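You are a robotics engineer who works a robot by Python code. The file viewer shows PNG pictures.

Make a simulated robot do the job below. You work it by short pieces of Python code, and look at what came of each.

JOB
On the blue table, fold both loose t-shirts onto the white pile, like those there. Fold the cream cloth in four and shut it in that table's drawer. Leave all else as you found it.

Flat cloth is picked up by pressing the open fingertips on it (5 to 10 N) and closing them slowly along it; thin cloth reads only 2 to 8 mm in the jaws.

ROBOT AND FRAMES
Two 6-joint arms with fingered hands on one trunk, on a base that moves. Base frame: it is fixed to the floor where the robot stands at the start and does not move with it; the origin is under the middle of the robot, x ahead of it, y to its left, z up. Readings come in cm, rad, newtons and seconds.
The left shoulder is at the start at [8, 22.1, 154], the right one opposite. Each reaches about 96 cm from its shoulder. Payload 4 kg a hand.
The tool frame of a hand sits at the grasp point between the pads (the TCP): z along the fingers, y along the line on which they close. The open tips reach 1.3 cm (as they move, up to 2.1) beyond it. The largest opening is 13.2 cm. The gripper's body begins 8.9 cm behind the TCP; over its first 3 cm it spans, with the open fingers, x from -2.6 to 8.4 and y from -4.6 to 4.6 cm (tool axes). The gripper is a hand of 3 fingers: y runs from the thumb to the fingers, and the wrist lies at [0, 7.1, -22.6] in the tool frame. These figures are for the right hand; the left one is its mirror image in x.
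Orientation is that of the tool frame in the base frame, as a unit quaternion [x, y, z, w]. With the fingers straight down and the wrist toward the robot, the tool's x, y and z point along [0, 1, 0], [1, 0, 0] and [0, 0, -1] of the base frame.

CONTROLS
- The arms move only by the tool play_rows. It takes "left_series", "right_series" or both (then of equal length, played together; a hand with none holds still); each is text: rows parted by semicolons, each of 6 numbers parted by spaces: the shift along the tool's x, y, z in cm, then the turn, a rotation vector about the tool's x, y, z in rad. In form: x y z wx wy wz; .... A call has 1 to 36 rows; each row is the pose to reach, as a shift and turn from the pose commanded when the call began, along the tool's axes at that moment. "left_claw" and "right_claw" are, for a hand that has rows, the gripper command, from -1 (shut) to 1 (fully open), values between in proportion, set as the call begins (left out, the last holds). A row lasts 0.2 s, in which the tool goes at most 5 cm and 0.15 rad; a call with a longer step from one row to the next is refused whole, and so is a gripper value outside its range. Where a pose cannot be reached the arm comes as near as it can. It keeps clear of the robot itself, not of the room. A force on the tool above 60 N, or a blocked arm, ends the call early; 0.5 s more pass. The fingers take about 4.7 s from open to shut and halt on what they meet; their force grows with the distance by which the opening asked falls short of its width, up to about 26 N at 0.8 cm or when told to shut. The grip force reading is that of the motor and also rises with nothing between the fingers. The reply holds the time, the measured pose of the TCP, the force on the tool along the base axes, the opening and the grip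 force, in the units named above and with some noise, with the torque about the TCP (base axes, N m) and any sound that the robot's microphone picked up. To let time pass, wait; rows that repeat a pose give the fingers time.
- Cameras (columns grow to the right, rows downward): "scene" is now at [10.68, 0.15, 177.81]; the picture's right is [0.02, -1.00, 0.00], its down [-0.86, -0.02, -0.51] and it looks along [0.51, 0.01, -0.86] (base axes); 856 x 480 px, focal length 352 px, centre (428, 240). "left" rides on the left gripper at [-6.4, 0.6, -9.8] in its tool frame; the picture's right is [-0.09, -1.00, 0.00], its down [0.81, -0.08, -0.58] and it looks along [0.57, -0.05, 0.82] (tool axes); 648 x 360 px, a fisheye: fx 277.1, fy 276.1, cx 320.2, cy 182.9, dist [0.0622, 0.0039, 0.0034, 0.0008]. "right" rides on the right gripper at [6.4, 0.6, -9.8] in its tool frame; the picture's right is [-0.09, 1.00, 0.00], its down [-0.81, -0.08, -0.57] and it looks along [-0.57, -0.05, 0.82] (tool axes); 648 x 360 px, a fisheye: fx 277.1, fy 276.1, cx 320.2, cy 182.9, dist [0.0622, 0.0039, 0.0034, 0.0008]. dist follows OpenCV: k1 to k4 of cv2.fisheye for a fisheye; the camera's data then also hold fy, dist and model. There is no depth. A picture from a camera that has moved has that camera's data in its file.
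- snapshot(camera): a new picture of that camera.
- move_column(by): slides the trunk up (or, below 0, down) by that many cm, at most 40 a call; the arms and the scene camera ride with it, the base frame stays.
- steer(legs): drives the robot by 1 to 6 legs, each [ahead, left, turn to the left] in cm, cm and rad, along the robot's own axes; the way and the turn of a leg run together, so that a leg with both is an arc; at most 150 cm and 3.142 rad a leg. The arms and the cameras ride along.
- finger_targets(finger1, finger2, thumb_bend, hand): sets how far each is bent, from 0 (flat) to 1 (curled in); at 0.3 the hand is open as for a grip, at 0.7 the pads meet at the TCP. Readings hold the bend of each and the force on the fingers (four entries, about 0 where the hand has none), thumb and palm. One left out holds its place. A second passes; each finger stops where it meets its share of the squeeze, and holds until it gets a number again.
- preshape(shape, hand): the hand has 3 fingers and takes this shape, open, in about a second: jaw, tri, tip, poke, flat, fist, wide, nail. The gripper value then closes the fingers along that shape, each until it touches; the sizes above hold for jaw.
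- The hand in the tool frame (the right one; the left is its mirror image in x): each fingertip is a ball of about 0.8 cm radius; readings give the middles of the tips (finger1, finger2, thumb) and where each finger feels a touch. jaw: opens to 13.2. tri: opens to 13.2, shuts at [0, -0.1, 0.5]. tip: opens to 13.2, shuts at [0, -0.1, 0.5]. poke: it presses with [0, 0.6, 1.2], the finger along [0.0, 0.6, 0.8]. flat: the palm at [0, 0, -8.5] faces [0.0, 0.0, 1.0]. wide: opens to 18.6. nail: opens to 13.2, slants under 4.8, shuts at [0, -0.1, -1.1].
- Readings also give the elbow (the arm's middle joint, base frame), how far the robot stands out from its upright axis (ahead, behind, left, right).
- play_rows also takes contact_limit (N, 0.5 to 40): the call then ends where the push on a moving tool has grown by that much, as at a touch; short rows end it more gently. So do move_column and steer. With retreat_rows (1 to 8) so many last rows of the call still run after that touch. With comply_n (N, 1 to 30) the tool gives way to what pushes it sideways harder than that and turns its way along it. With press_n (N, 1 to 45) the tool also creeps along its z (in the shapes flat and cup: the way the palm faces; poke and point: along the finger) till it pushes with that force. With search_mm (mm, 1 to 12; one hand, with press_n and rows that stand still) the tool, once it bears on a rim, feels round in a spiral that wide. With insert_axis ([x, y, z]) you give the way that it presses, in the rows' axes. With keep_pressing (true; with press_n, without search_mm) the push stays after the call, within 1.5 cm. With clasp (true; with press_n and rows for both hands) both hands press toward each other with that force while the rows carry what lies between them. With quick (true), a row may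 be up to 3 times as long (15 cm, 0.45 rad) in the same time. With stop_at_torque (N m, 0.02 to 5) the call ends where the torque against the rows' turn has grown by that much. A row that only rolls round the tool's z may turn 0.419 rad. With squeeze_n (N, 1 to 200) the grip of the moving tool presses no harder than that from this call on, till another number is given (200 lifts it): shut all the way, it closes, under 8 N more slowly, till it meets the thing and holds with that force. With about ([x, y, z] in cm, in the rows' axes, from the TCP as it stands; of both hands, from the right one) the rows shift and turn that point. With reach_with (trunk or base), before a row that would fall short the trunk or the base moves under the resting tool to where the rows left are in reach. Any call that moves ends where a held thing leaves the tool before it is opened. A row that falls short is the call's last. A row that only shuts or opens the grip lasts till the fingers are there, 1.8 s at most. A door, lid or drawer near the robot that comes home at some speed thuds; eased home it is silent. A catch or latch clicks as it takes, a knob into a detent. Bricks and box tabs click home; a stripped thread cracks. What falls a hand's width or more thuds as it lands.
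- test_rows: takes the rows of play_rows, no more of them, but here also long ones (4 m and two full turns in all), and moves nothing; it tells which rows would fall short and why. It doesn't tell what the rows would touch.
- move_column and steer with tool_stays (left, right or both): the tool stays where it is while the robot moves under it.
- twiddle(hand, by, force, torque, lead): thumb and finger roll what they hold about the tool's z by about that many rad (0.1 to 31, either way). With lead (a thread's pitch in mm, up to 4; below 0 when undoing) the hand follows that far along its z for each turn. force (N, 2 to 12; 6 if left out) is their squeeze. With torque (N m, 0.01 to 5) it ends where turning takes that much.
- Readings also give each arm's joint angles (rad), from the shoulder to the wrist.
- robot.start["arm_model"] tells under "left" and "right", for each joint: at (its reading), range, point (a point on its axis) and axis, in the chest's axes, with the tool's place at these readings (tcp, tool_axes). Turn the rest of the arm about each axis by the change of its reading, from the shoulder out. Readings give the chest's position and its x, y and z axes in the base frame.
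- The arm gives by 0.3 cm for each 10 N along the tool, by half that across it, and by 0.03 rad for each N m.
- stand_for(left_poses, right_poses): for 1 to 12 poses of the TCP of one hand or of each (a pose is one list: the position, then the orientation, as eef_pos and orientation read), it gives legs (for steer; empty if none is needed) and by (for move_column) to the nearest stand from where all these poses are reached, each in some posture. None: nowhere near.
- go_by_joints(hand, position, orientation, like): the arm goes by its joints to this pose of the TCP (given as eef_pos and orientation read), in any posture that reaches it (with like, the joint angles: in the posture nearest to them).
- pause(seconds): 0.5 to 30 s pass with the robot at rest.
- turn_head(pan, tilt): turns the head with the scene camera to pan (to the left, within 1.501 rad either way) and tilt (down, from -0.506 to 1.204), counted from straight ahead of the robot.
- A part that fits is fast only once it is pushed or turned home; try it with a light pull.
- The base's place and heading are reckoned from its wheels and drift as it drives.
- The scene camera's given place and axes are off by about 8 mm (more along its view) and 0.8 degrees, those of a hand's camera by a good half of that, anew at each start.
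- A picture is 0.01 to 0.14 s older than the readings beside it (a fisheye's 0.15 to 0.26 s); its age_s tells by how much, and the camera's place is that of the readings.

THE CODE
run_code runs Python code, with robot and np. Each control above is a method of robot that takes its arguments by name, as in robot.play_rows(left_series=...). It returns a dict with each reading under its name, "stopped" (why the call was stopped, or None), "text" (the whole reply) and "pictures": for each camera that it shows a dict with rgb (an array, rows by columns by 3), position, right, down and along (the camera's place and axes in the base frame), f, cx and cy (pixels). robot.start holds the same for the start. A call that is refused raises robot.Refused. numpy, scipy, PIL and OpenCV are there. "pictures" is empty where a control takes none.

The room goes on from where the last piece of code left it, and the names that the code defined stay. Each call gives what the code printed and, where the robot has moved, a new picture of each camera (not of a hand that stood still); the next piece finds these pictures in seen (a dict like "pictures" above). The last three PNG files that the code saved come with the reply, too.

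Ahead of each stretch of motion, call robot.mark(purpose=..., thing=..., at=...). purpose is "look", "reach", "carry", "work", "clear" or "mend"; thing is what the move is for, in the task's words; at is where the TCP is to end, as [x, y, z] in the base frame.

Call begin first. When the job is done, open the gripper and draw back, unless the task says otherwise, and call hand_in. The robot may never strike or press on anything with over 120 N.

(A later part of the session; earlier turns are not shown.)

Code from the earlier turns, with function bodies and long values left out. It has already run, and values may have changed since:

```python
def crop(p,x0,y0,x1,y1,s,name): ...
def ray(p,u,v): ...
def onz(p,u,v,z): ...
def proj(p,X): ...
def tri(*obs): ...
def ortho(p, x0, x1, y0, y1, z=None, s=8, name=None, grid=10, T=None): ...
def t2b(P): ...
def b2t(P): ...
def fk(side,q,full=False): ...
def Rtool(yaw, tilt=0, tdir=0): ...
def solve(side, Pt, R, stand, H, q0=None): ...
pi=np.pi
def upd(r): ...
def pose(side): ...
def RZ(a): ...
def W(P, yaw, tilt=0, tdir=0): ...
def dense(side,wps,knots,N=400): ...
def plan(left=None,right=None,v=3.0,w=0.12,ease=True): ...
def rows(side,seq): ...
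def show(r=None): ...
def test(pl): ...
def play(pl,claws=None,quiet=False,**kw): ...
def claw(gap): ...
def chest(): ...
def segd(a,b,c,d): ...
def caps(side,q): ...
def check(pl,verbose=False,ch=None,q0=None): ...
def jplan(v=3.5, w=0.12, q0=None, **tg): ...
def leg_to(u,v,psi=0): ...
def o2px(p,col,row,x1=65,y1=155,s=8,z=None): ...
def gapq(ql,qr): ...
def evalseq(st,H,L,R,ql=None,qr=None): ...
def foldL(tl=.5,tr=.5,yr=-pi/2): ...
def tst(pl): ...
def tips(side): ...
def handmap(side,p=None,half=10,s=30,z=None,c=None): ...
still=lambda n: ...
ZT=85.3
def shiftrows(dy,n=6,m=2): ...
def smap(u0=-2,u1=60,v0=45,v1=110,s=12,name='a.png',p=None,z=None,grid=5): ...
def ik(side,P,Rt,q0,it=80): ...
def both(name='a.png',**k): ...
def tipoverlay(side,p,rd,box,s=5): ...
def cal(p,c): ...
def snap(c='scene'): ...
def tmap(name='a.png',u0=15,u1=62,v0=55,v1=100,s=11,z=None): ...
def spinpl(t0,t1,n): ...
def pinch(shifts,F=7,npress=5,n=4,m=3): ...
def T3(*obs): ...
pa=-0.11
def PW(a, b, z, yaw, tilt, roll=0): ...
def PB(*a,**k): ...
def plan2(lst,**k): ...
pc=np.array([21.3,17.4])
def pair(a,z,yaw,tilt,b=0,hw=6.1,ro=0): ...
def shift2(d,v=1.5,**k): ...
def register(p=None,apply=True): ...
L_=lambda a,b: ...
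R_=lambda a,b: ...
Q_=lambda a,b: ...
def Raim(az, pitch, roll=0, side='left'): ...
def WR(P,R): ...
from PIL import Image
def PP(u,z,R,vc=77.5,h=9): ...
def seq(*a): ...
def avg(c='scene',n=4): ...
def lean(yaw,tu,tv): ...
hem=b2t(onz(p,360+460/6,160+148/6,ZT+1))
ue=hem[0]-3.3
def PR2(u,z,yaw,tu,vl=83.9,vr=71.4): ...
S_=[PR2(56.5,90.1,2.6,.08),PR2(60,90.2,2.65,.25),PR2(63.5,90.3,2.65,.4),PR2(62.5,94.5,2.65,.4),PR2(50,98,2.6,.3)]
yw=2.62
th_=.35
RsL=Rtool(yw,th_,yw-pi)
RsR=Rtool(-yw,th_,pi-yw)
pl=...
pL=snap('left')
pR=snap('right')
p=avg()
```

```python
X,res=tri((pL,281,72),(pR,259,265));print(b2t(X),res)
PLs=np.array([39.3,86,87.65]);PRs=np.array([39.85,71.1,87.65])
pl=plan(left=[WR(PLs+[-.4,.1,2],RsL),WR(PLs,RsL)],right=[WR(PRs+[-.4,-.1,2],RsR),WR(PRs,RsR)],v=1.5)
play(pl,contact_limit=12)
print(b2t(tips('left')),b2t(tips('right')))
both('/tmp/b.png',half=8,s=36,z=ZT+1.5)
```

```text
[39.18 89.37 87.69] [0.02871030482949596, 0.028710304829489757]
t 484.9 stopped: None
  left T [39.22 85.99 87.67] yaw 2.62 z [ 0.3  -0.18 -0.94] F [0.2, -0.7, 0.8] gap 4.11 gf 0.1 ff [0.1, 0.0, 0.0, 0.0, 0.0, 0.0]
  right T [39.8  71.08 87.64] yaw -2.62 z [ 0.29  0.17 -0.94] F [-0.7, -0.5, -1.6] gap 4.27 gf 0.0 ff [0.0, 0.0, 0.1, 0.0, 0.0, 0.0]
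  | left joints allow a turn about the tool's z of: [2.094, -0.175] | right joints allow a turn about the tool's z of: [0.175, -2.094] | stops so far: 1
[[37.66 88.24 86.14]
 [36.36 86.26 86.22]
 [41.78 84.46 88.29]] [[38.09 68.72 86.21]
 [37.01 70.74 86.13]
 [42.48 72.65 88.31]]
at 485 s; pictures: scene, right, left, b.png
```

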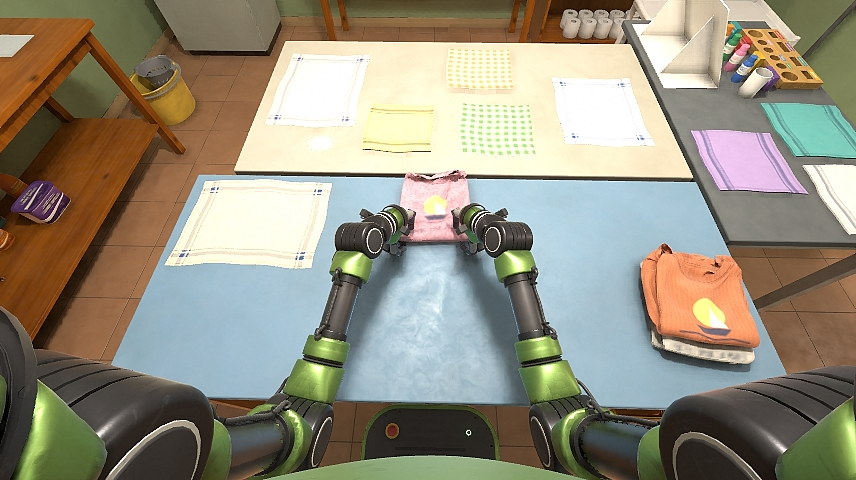

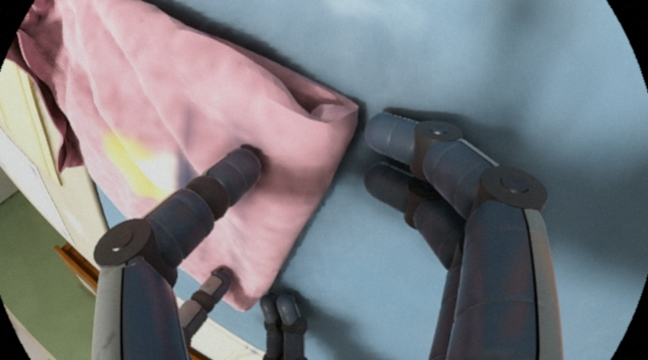

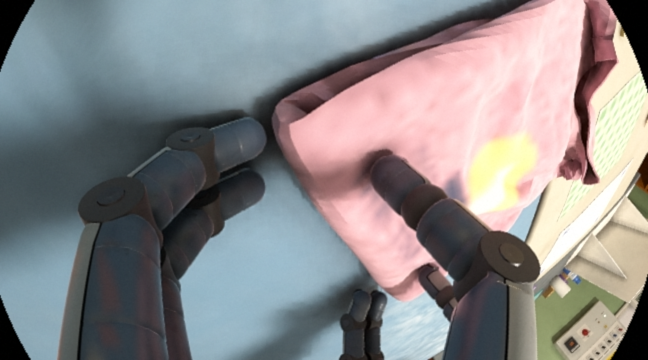

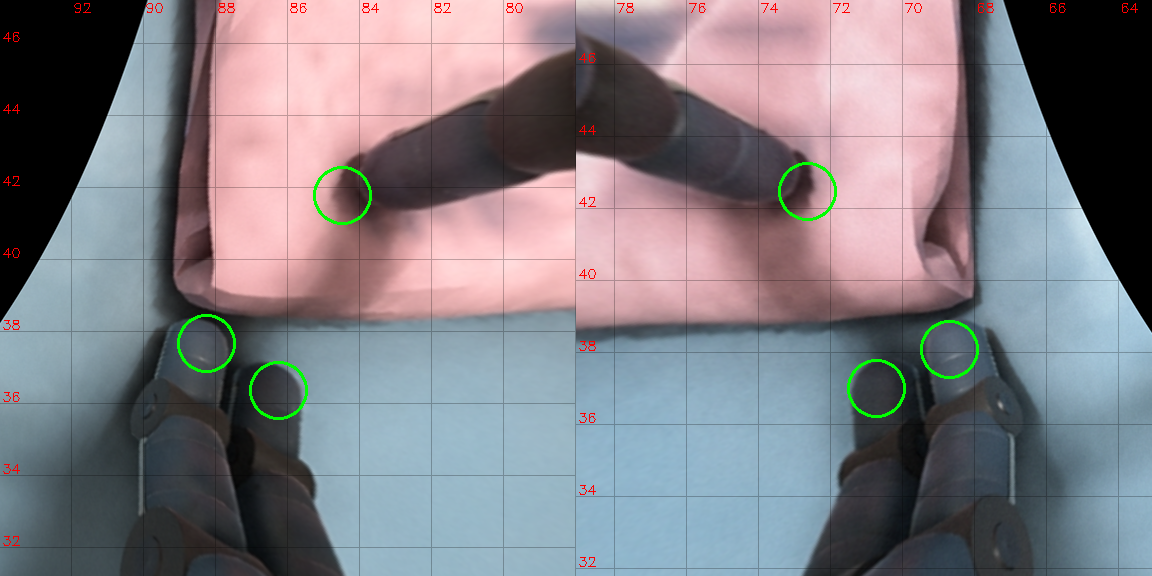

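```python
def scoop_rows(side,R,d,dz,n=6,m=3):
    p0,R0=pose(side);h=-R0[:,1].copy();h[2]=0;h/=np.linalg.norm(h)
    return [(p0+(h*d+np.array([0,0,-dz]))*min(1,(i+1)/n),R0) for i in range(n+m)]
pl=dict(left=scoop_rows('left',RsL,1.8,.68),right=scoop_rows('right',RsR,1.85,.68));check(pl)
play(pl,claws=dict(left=-1,right=-1))
robot.mark(purpose='carry',thing='pink t-shirt',at=list(map(float,t2b([14,17.8,96]))))
pLt=b2t(pose('left')[0]);pRt=b2t(pose('right')[0])
pl=plan(left=[WR(pLt+[0,0,3],RsL),WR(pLt+[1,0,8],RsL)],right=[WR(pRt+[0,0,3],RsR),WR(pRt+[1,0,8],RsR)],v=1.6)
play(pl)
p=avg();crop(p,360,140,520,290,6,'/tmp/b.png')
```

```text
left rows 9 maxerr 0.01@0 margins [1.66 1.15 0.83 2.44 1.25 0.34] qend [-0.21  0.04  0.    1.67  0.42 -0.73  2.67] maxdq 0.01
right rows 9 maxerr 0.01@0 margins [1.66 1.17 0.86 2.45 1.25 0.34] qend [-0.21  0.06  0.    1.65  0.41 -0.73  2.66] maxdq 0.01
arm gap min 7.1@5
t 487.4 stopped: None
  left T [40.82 85.05 87.01] yaw 2.62 z [ 0.3  -0.17 -0.94] F [-0.2, -1.1, 1.5] gap 0.0 gf 25.8 ff [0.0, 0.0, 0.1, 0.0, 0.0, 0.1]
  right T [41.38 71.97 87.02] yaw -2.62 z [ 0.29  0.17 -0.94] F [-1.7, -1.3, -0.3] gap 0.02 gf 25.9 ff [0.0, 0.1, 0.0, 0.0, 0.0, 0.0]
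  | left_mean force: [-0.84, -0.66, 2.3] | right_mean force: [-1.96, -1.62, 0.17] | left joints allow a turn about the tool's z of: [2.269, -0.175] | right joints allow a turn about the tool's z of: [0.175, -2.269] | stops so far: 1
t 489.7 stopped: None
  left T [41.82 85.04 94.9 ] yaw 2.62 z [ 0.29 -0.17 -0.94] F [0.0, -0.6, 0.4] gap 0.0 gf 25.4 ff [0.0, 0.0, 0.0, 0.1, 0.0, 0.0]
  right T [42.4  71.94 94.89] yaw -2.62 z [ 0.3   0.17 -0.94] F [-0.2, -1.1, -2.4] gap 0.15 gf 26.1 ff [0.0, 0.1, 0.1, 0.1, 0.0, 0.1]
  | left joints allow a turn about the tool's z of: [1.745, 0.0] | right joints allow a turn about the tool's z of: [0.175, -1.92] | stops so far: 1
at 490 s; pictures: scene, right, left, b.png
```

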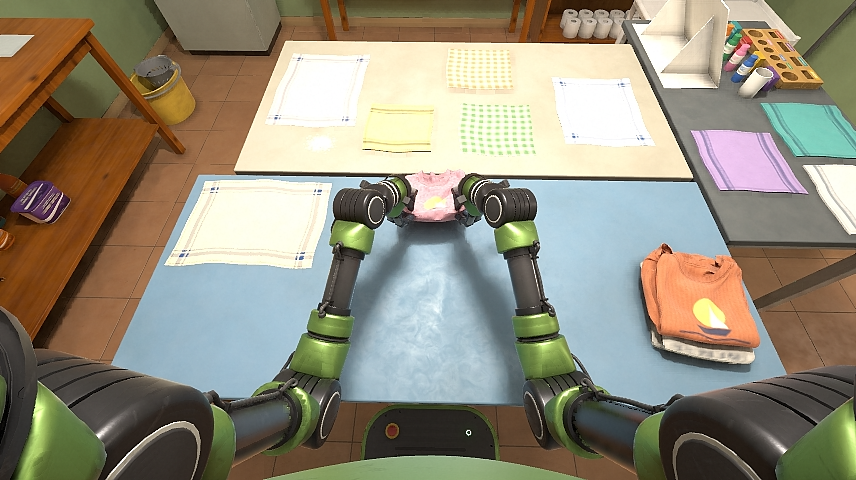

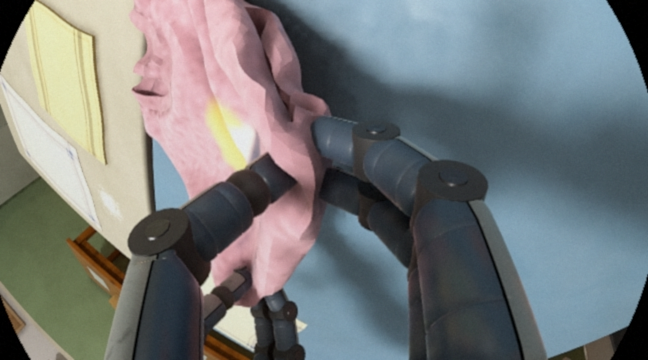

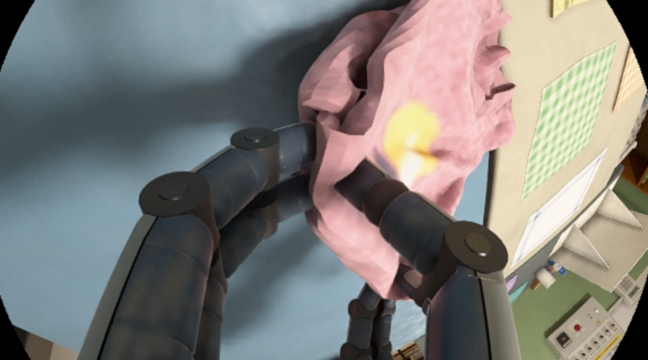

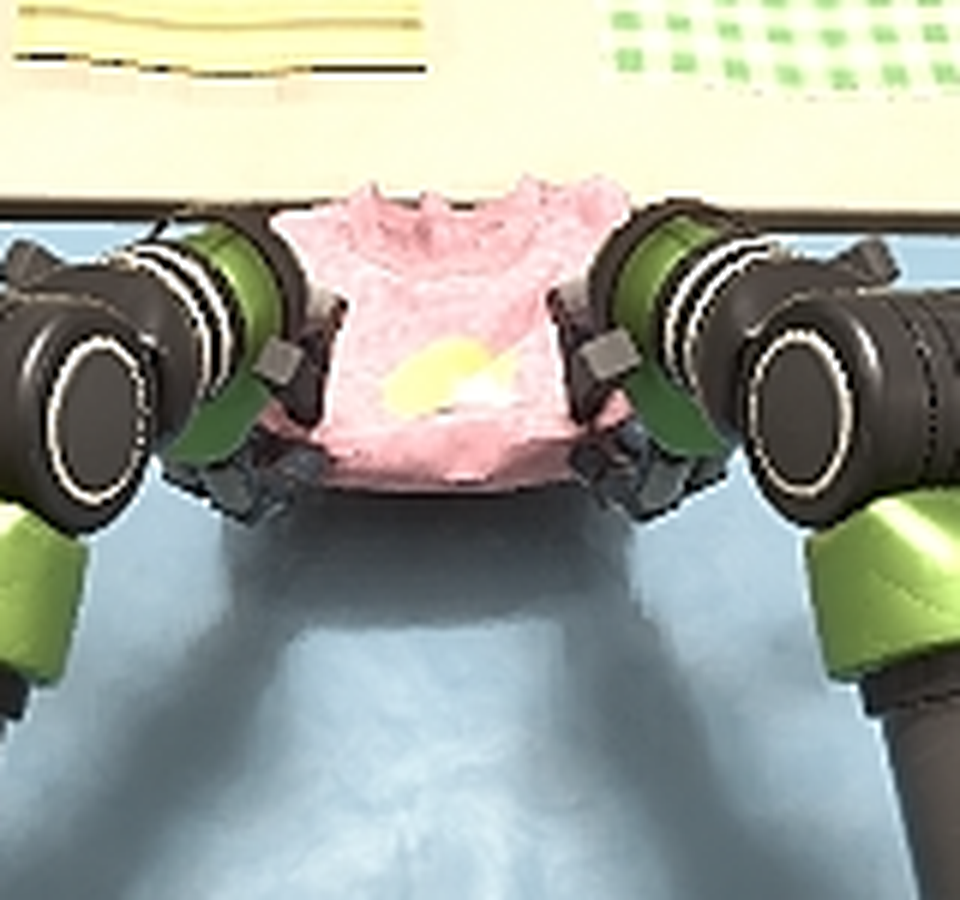

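```python
pLt=b2t(pose('left')[0]);pRt=b2t(pose('right')[0])
RcL=Rtool(2.55,.6,2.55-pi+.15);RcR=Rtool(-2.55,.6,pi-2.55-.15)
pl=plan(left=[WR([43,85.1,104],Rtool(2.6,.5,2.6-pi+.05)),WR([42,85.1,114],RcL)],right=[WR([43.3,71.9,104],Rtool(-2.6,.5,pi-2.6-.05)),WR([42.2,71.9,114],RcR)],v=2.4);check(pl)
if tst(pl): play(pl)
p=avg();crop(p,360,90,520,270,5.5,'/tmp/b.png')
```

```text
left rows 11 maxerr 0.01@0 margins [1.67 1.25 0.35 2.48 0.85 0.21] qend [-0.18  0.19  0.    2.21  0.38 -1.15  2.79] maxdq 0.04
right rows 11 maxerr 0.01@0 margins [1.67 1.27 0.36 2.48 0.85 0.21] qend [-0.18  0.2   0.    2.2   0.38 -1.15  2.79] maxdq 0.04
arm gap min 7.1@0
['every row is in reach']
t 492.6 stopped: None
  left T [ 41.96  84.99 114.04] yaw 2.52 z [ 0.51 -0.23 -0.83] F [-0.6, -1.3, 0.3] gap 0.0 gf 26.7 ff [0.0, 0.0, 0.1, 0.1, 0.1, 0.1]
  right T [ 42.16  71.89 114.07] yaw -2.52 z [ 0.51  0.24 -0.82] F [-0.9, -1.7, -3.0] gap 0.15 gf 26.1 ff [0.0, 0.0, 0.0, 0.1, 0.0, 0.0]
  | left joints allow a turn about the tool's z of: [1.396, -0.175] | right joints allow a turn about the tool's z of: [0.175, -1.396] | stops so far: 1
at 493 s; pictures: scene, right, left, b.png
```

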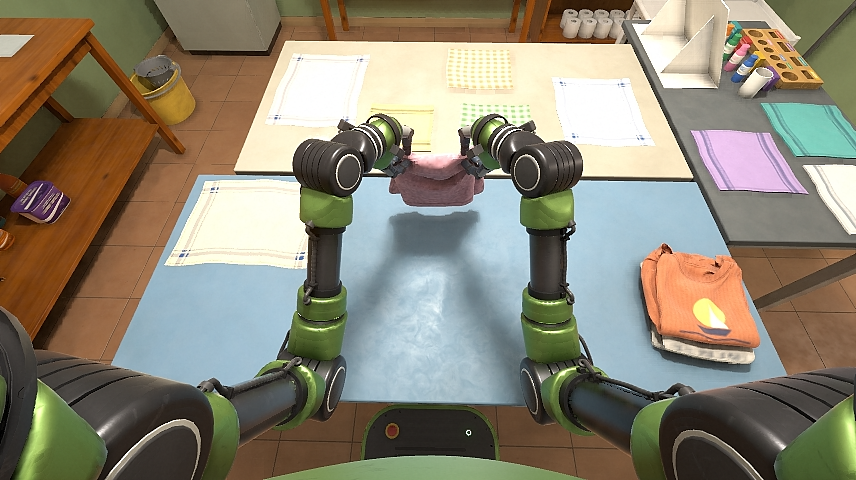

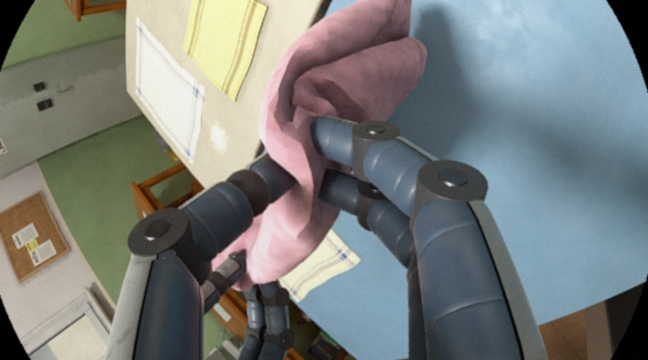

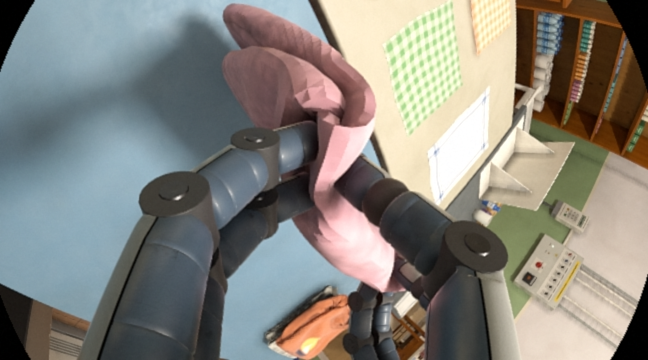

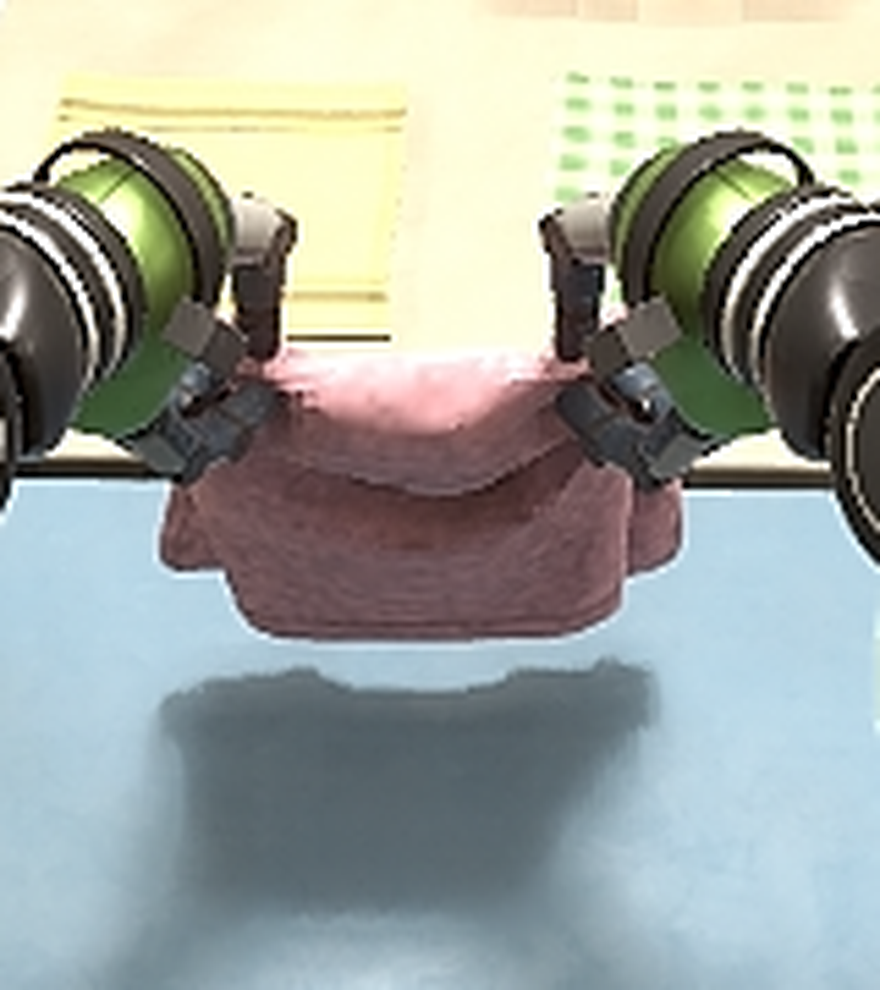

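```python
pL=snap('left');pR=snap('right')
for nm,a,b in [('Lsh',(pL,228,9),(390.3,192.5)),('Lhem',(pL,226,62),(404,203)),('Rsh',(pR,409,2),(483,192)),('Rhem',(pR,424,48),(472,201.5))]:
    X,res=tri(a,(p,*b));print(nm,b2t(X),round(res[0],2))
crop(p,620,225,790,385,6,'/tmp/b.png')
print(pc,pa)
```

```text
Lsh [48.75 89.69 93.41] 0.29
Lhem [45.36 85.71 93.75] 0.03
Rsh [48.26 66.07 95.27] 0.37
Rhem [44.69 68.87 95.81] 0.13
[21.3 17.4] -0.11
at 493 s; pictures: b.png
```

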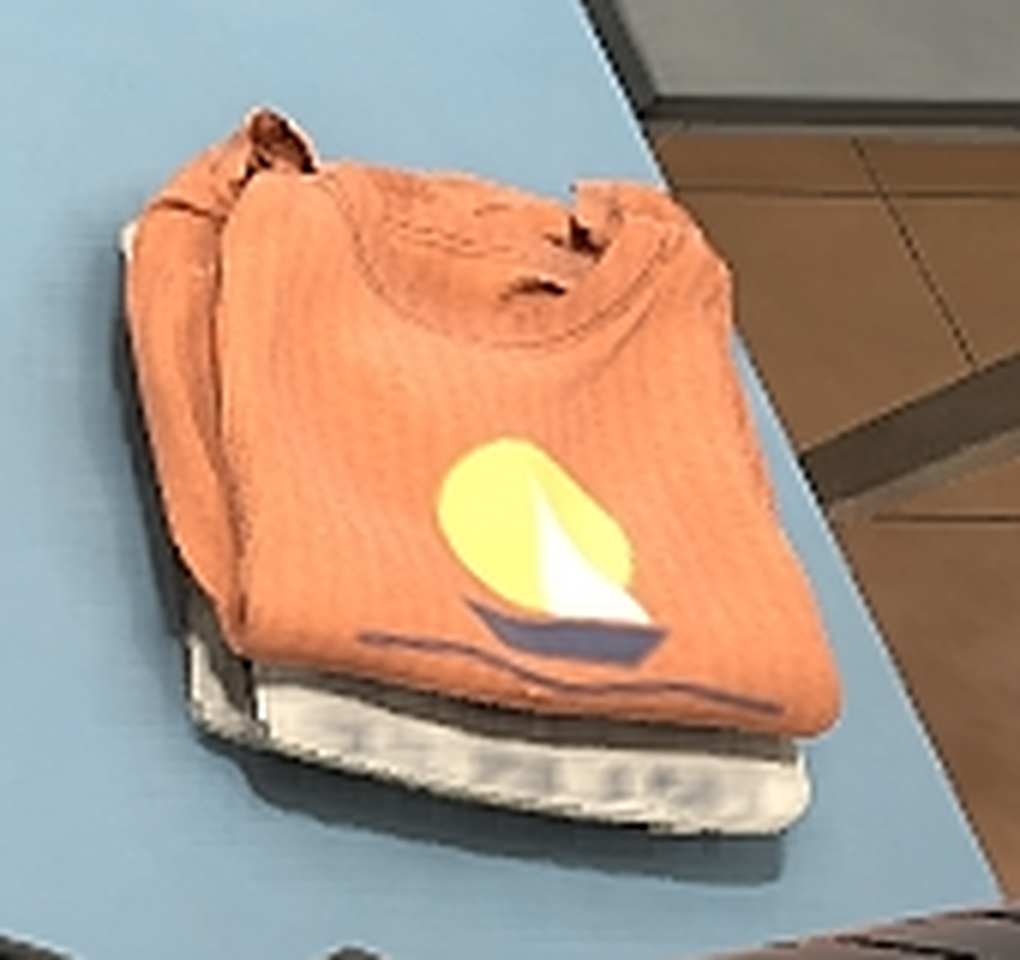

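```python
upd(robot.move_column(by=4.5))
lg=leg_to(-32.4,23.3,-.11);print(lg)
upd(robot.steer(legs=[lg]));show()
register();show()
p=avg();crop(p,330,80,530,360,3.6,'/tmp/b.png')
```

```text
[-10.856227230273234, -55.99076195035842, -0.10246768965090965]
t 498.1 stopped: None
  left T [ 28.26  22.17 118.48] yaw 2.40 z [ 0.48 -0.29 -0.83] F [-0.6, -1.2, 0.5] gap 0.0 gf 26.0 ff [0.0, 0.0, 0.0, 0.0, 0.0, 0.0]
  right T [ 26.91   9.14 118.56] yaw -2.64 z [ 0.53  0.18 -0.83] F [-2.5, -1.7, -1.4] gap 0.15 gf 25.9 ff [0.0, 0.0, 0.0, 0.0, 0.0, 0.1]
  | stops so far: 1
reg [-0.1822, -0.5613, -0.0007] n 125 6 res 0.14
reg [0.0035, -0.0067, 0.0001] n 125 11 res 0.14
t 498.1 stopped: None
  left T [ 28.43  22.76 118.48] yaw 2.40 z [ 0.48 -0.29 -0.83] F [-0.6, -1.2, 0.5] gap 0.0 gf 26.0 ff [0.0, 0.0, 0.0, 0.0, 0.0, 0.0]
  right T [ 27.09   9.72 118.56] yaw -2.64 z [ 0.53  0.18 -0.83] F [-2.5, -1.7, -1.4] gap 0.15 gf 25.9 ff [0.0, 0.0, 0.0, 0.0, 0.0, 0.1]
  | stops so far: 1
at 500 s; pictures: scene, right, left, b.png
```

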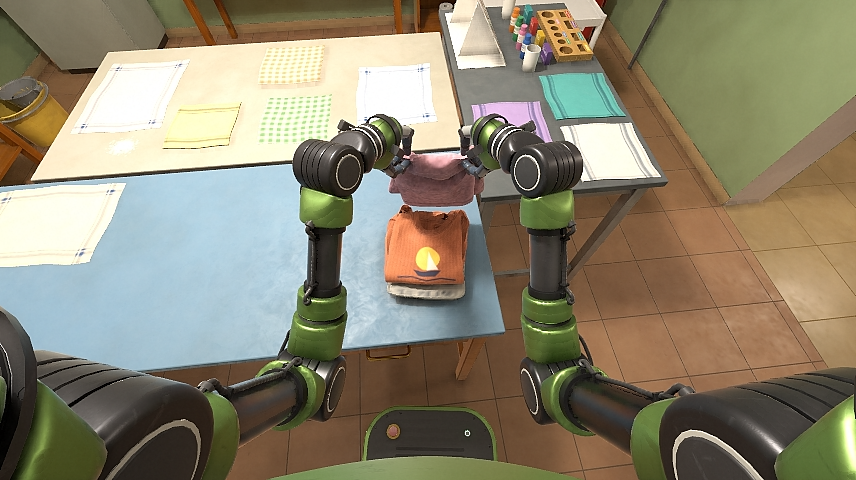

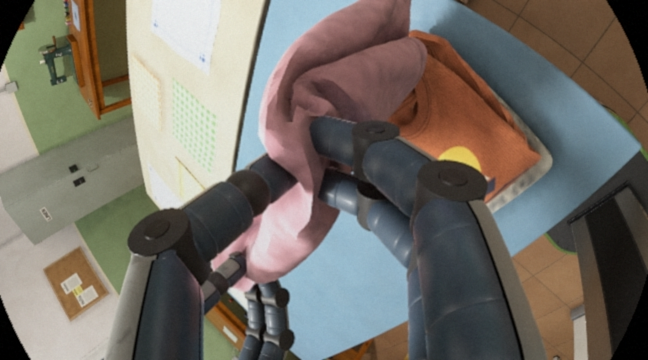

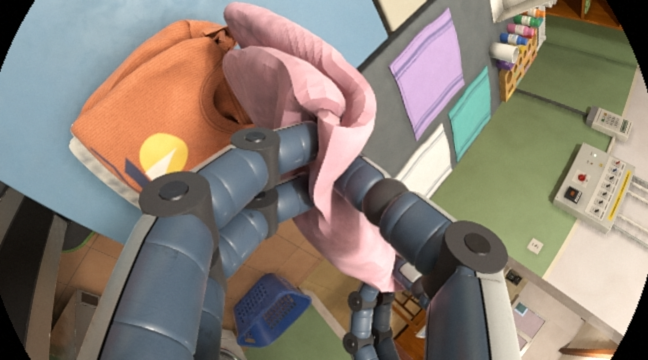

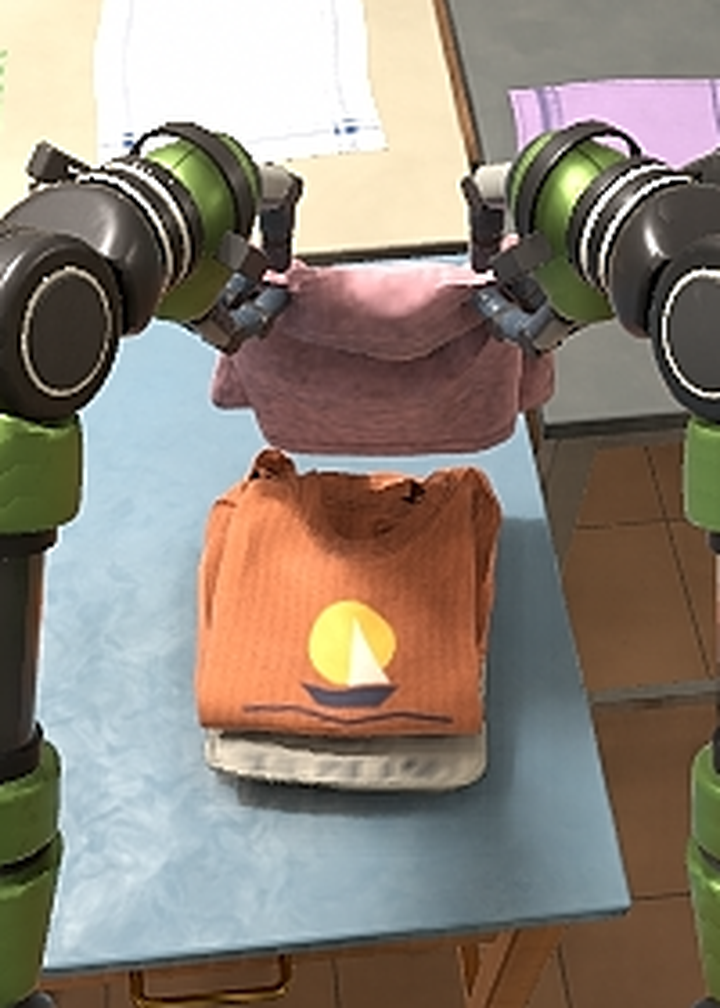

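```python
pL=snap('left');pR=snap('right')
def t2p(P):
    P=np.array(P,float);return np.r_[RZ(-pa)[:2,:2]@(P[:2]-pc),P[2]]
for nm,a,b in [('o nl',(pL,72,128),(385.5,280)),('w nl',(pL,70,146),(387.5,292.5)),('o nr',(pR,539,157),(463.3,282)),('w nr',(pR,552,166),(464.6,295)),('o peak',(pL,222,31),(405,206.5)),('o fr',(pR,415,32),(466.5,213))]:
    X,res=tri(a,(p,*b));print(nm,t2p(b2t(X)),round(res[0],2))
for nm,a,b in [('Lsh',(pL,228,9),(390.3,192.5)),('Lhem',(pL,226,62),(404,203)),('Rsh',(pR,409,2),(483,192)),('Rhem',(pR,424,48),(472,201.5))]:
    X,res=tri(a,(p,*b));print(nm,t2p(b2t(X)),round(res[0],2))
print(t2p(b2t(pose('left')[0])),t2p(b2t(pose('right')[0])))
```

```text
o nl [-7.97 11.27 90.49] 0.43
w nl [-10.56  10.32  89.  ] 0.01
o nr [-8.54 -8.06 91.23] 0.16
w nr [-11.23  -8.29  89.63] 0.27
o peak [13.33  7.59 91.28] 0.83
o fr [12.78 -9.68 90.33] 0.52
Lsh [13.27 10.52 97.92] 0.27
Lhem [ 9.84  6.59 98.26] 0.01
Rsh [ 12.62 -13.07  99.7 ] 0.37
Rhem [  9.06 -10.23 100.24] 0.14
[  6.5    6.11 118.48] [  6.6   -7.   118.56]
at 503 s; pictures: none, as the robot has not moved
```

```python
def PQ(a,z,th,bl=7.5,br=-5.6,yaw=2.55,dz=0):
    L=np.r_[pc+RZ(pa)[:2,:2]@[a,bl],z+dz];R=np.r_[pc+RZ(pa)[:2,:2]@[a,br],z-dz]
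    return WR(L,RZ(pa)@Rtool(yaw,th,yaw-pi+.15)),WR(R,RZ(pa)@Rtool(-yaw,th,pi-yaw-.15))
def planQ(S_,**k): return plan(left=[s[0] for s in S_],right=[s[1] for s in S_],**k)
robot.mark(purpose='carry',thing='pink t-shirt (onto the pile)',at=list(map(float,PQ(-7.3,94.3,.5,0.9)[0][0])))
pl=planQ([PQ(7,114,.6,7.9,-5.2,dz=.4),PQ(4.5,111,.6,7.8,-5.3,2.52,dz=.4),PQ(-2,105,.55,7.6,-5.5,2.5,dz=.2),PQ(-6,98.5,.5,yaw=2.48),PQ(-7.2,94.6,.5,yaw=2.48)],v=1.6);check(pl)
if tst(pl): play(pl)
p=avg();crop(p,350,170,510,330,6,'/tmp/b.png')
```

```text
left rows 21 maxerr 0.02@0 margins [1.65 0.79 0.34 2.24 0.86 0.21] qend [-0.21 -0.36  0.    2.07  0.63 -0.64  2.39] maxdq 0.04
right rows 21 maxerr 0.02@0 margins [1.58 0.82 0.38 2.3  0.87 0.22] qend [-0.29 -0.33  0.    2.05  0.56 -0.62  2.47] maxdq 0.05
arm gap min 7.1@18
['every row is in reach']
t 509.3 stopped: None
  left T [14.87 25.49 94.64] yaw 2.35 z [ 0.39 -0.28 -0.88] F [-1.0, -0.7, 1.2] gap 0.0 gf 25.7 ff [0.0, 0.1, 0.0, 0.0, 0.0, 0.1]
  right T [13.51 12.44 94.54] yaw -2.57 z [ 0.44  0.19 -0.88] F [-1.1, -1.4, -1.6] gap 0.15 gf 26.1 ff [0.1, 0.0, 0.1, 0.0, 0.0, 0.0]
  | left joints allow a turn about the tool's z of: [2.094, -0.175] | right joints allow a turn about the tool's z of: [0.175, -2.094] | stops so far: 1
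at 509 s; pictures: scene, right, left, b.png
```

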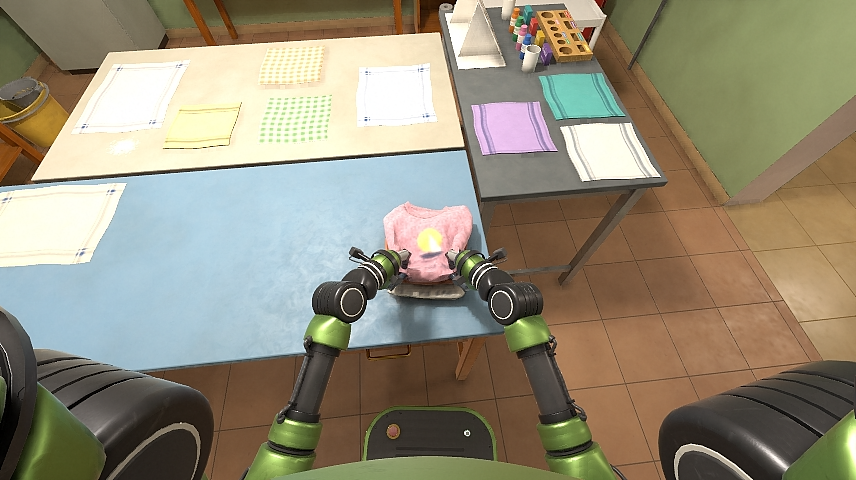

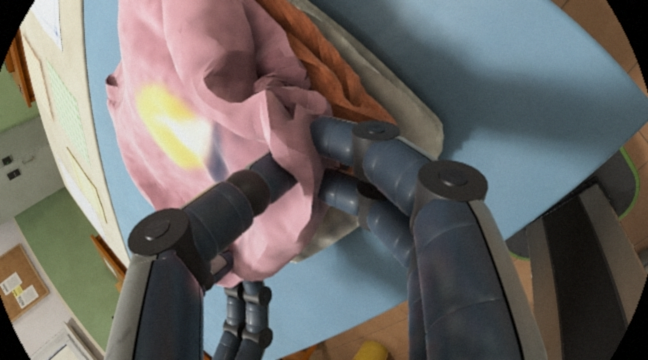

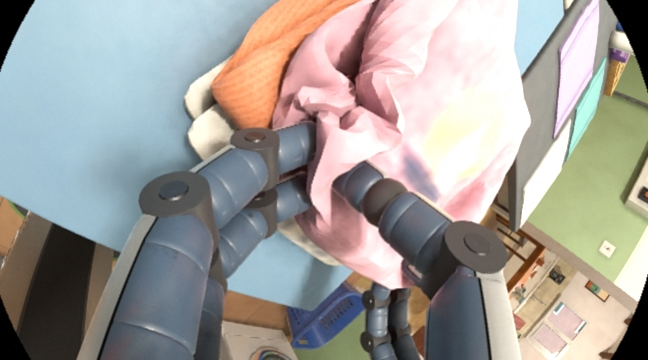

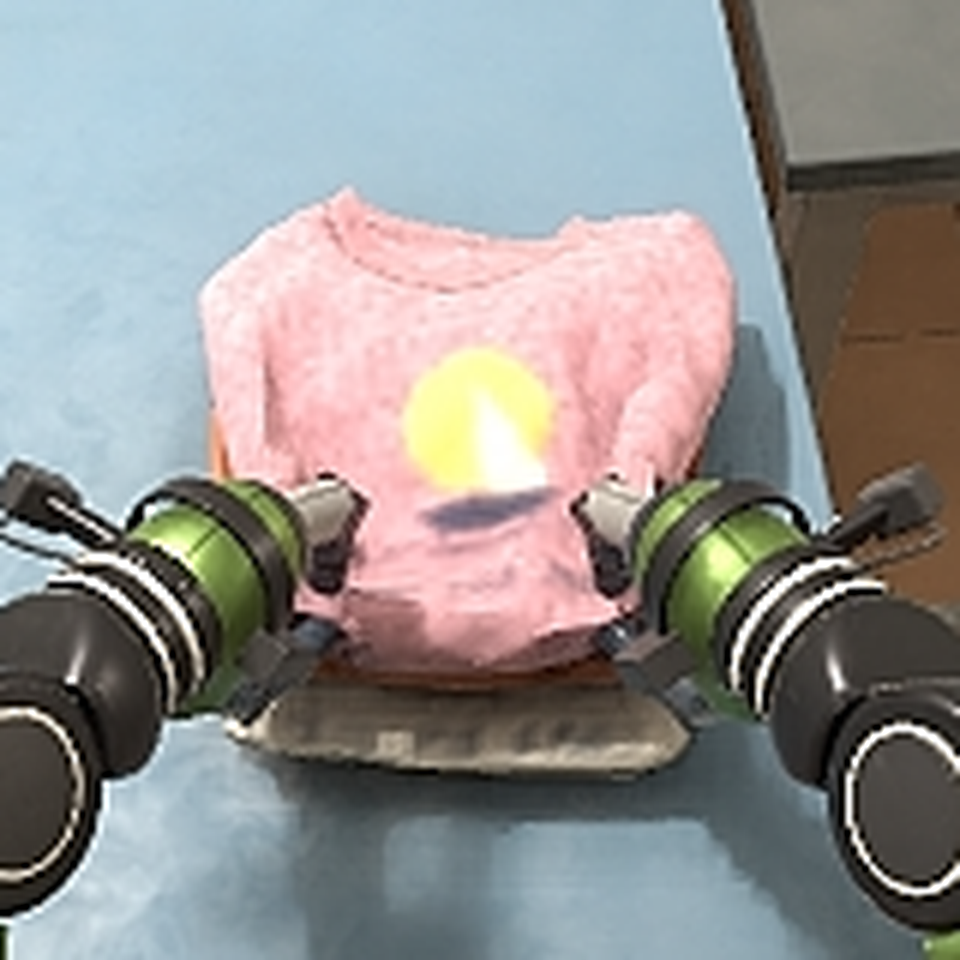

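```python
robot.mark(purpose='clear',thing='pink t-shirt',at=list(map(float,PQ(-11,101,.4,0.9)[0][0])))
pl=planQ([PQ(-8.6,94.4,.45,8.3,-6.4,yaw=2.48)],v=.35,ease=False);play(pl,claws=dict(left=claw(4),right=claw(4)),quiet=True)
pl=planQ([PQ(-10,96,.4,9.5,-7.6,yaw=2.45),PQ(-9,102,.3,14,-12,yaw=2.3)],v=2);check(pl)
if tst(pl): play(pl)
p=avg();crop(p,350,170,510,330,6,'/tmp/b.png')
```

```text
left rows 8 maxerr 0.02@0 margins [1.69 0.77 0.29 2.15 0.68 0.58] qend [ 0.06 -0.23  0.    2.28  0.71 -1.33  2.33] maxdq 0.11
right rows 8 maxerr 0.02@0 margins [1.59 0.79 0.3  2.2  0.72 0.49] qend [-0.04 -0.21  0.    2.26  0.66 -1.29  2.38] maxdq 0.11
arm gap min 9.3@0
['every row is in reach']
t 512.8 stopped: None
  left T [ 13.86  32.33 101.99] yaw 2.19 z [ 0.21 -0.21 -0.96] F [0.0, -0.7, 0.4] gap 4.14 gf 0.1 ff [0.1, 0.0, 0.1, 0.0, 0.0, 0.0]
  right T [ 10.99   6.49 101.98] yaw -2.40 z [ 0.25  0.16 -0.95] F [-0.8, 0.7, -2.3] gap 4.07 gf 0.1 ff [0.0, 0.0, 0.0, 0.0, 0.0, 0.1]
  | left joints allow a turn about the tool's z of: [1.047, -0.524] | right joints allow a turn about the tool's z of: [0.524, -1.047] | stops so far: 1
at 513 s; pictures: scene, right, left, b.png
```

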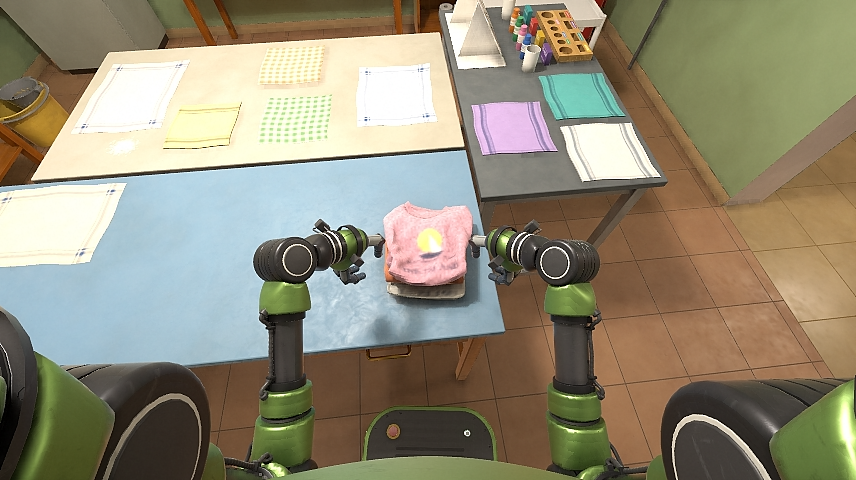

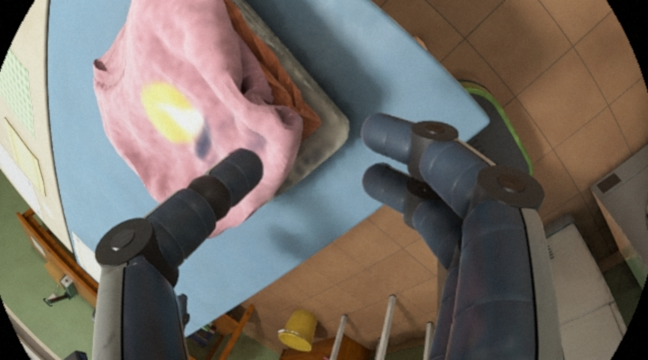

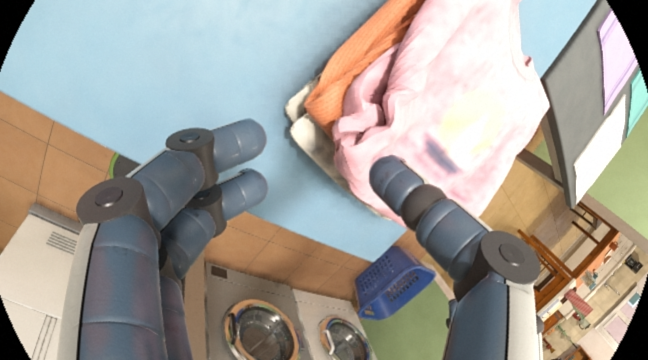

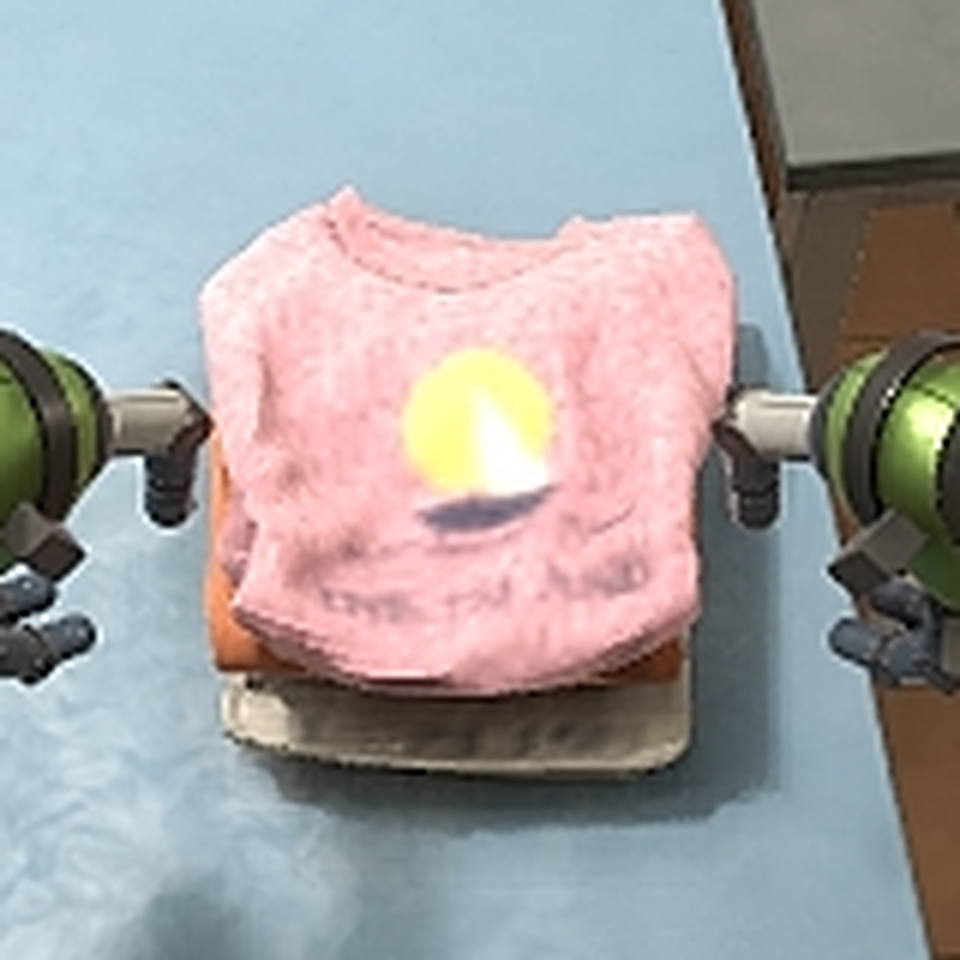

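```python
pL=avg('left',2);pR=avg('right',2)
def S6(x,y): return (p,350+x/6,170+y/6)
for nm,obs in [('collar L',[S6(348,190),(pL,529,62),(pR,96,63)]),('print hull R',[S6(555,488),(pL,457,173),(pR,208,118)]),('print hull L',[S6(420,517),(pL,427,139),(pR,199,160)]),('near L',[S6(235,605),(pL,338,150)]),('near R',[S6(697,605),(pR,301,120)]),('R shoulder',[S6(695,215),(pL,549,101)])]:
    X,res=tri(*obs);print(nm,t2p(b2t(X)),np.round(res,2))
def p2b(P):
    P=np.asarray(P,float);Q=P.copy();Q[...,:2]=P[...,:2]@RZ(pa)[:2,:2].T+pc;return t2b(Q)
Image.fromarray(np.hstack([ortho(q,-18,20,-17,17,z=95.5,s=14,T=p2b,grid=5) for q in (p,pL,pR)])).save('/tmp/a.png')
crop(pL,260,0,600,250,3,'/tmp/b.png');crop(pR,70,0,410,250,3,'/tmp/c.png')
```

```text
collar L [11.1   3.38 95.53] [2.53 1.88 1.49]
print hull R [-1.81 -3.03 94.38] [0.17 0.09 0.21]
print hull L [-2.65  2.56 93.49] [0.26 0.33 0.21]
near L [-8.11  9.59 95.57] [0.24 0.24]
near R [-7.18 -8.74 94.25] [0.05 0.05]
R shoulder [14.57 -9.74 91.78] [0.68 0.68]
at 513 s; pictures: a.png, b.png, c.png
```

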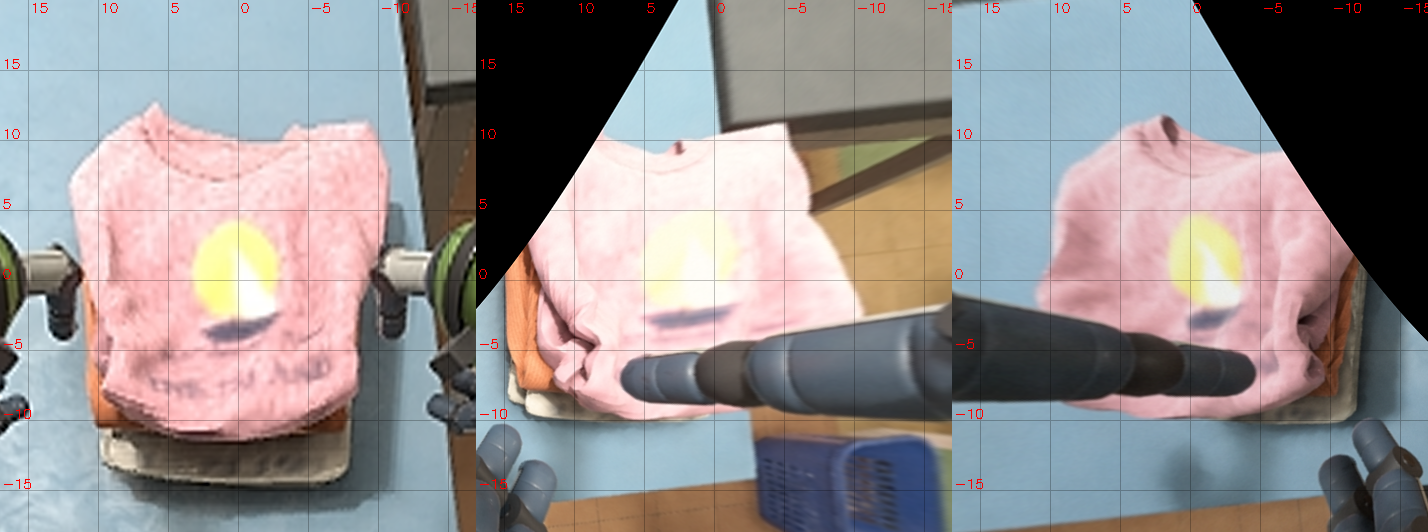

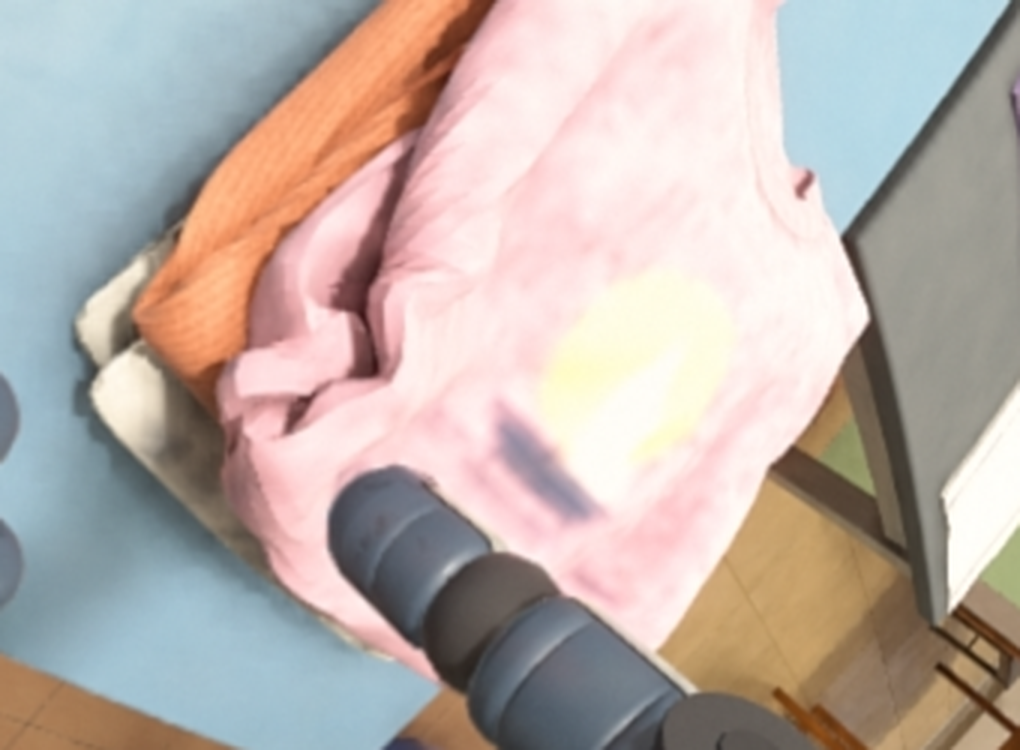

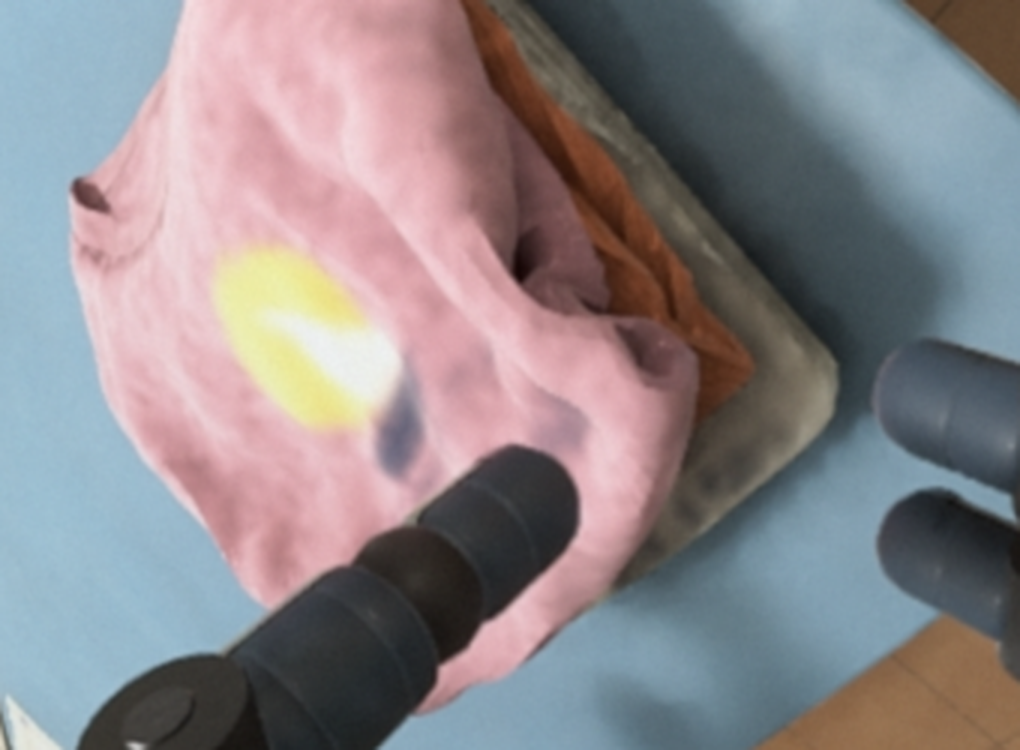

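```python
def PT(a,bl,br,z,ln,yaw=1.65,tu=0.1):
    L=np.r_[pc+RZ(pa)[:2,:2]@[a,bl],z];R=np.r_[pc+RZ(pa)[:2,:2]@[a,br],z]
    return WR(L,RZ(pa)@lean(yaw,tu,-ln)),WR(R,RZ(pa)@lean(-yaw,tu,ln))
robot.mark(purpose='work',thing='pink t-shirt (tuck the shoulders in)',at=list(map(float,PT(8.5,9.4,-8.2,93.5,.7)[0][0])))
pl=planQ([PT(2,16.5,-15,99,.45,1.95),PT(8.5,15,-13.8,93.5,.7)],v=2.5);check(pl)
if tst(pl): play(pl,claws=dict(left=claw(.2),right=claw(.2)))
print([t2p(x) for x in b2t(tips('left'))],[t2p(x) for x in b2t(tips('right'))])
p=avg();crop(p,350,170,510,330,6,'/tmp/b.png')
```

```text
left rows 11 maxerr 0.01@8 margins [1.61 0.96 0.32 1.48 0.32 0.7 ] qend [ 0.25  0.46  0.    0.96  1.38 -1.68  1.36] maxdq 0.19
right rows 11 maxerr 0.02@8 margins [1.66 0.97 0.34 1.47 0.35 0.67] qend [ 0.2   0.47  0.    0.95  1.39 -1.66  1.36] maxdq 0.19
arm gap min 20.9@0
['every row is in reach']
t 515.7 stopped: None
  left T [31.42 31.22 93.47] yaw 1.52 z [ 0.02 -0.65 -0.76] F [0.1, -0.2, 0.8] gap 0.0 gf 3.2 ff [0.0, 0.1, 0.1, 0.0, 0.1, 0.1]
  right T [28.22  2.75 93.42] yaw -1.75 z [ 0.16  0.63 -0.76] F [-0.3, 1.1, -2.5] gap 0.0 gf 2.5 ff [0.1, 0.0, 0.1, 0.1, 0.0, 0.0]
  | left joints allow a turn about the tool's z of: [0.524, -1.396] | right joints allow a turn about the tool's z of: [1.396, -0.698] | stops so far: 1
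[array([ 9.77, 15.06, 92.92]), array([ 7.36, 14.75, 92.82]), array([ 8.58, 14.44, 93.37])] [array([  9.67, -13.85,  92.73]), array([  7.29, -13.9 ,  92.71]), array([  8.57, -13.3 ,  93.41])]
at 516 s; pictures: scene, right, left, b.png
```

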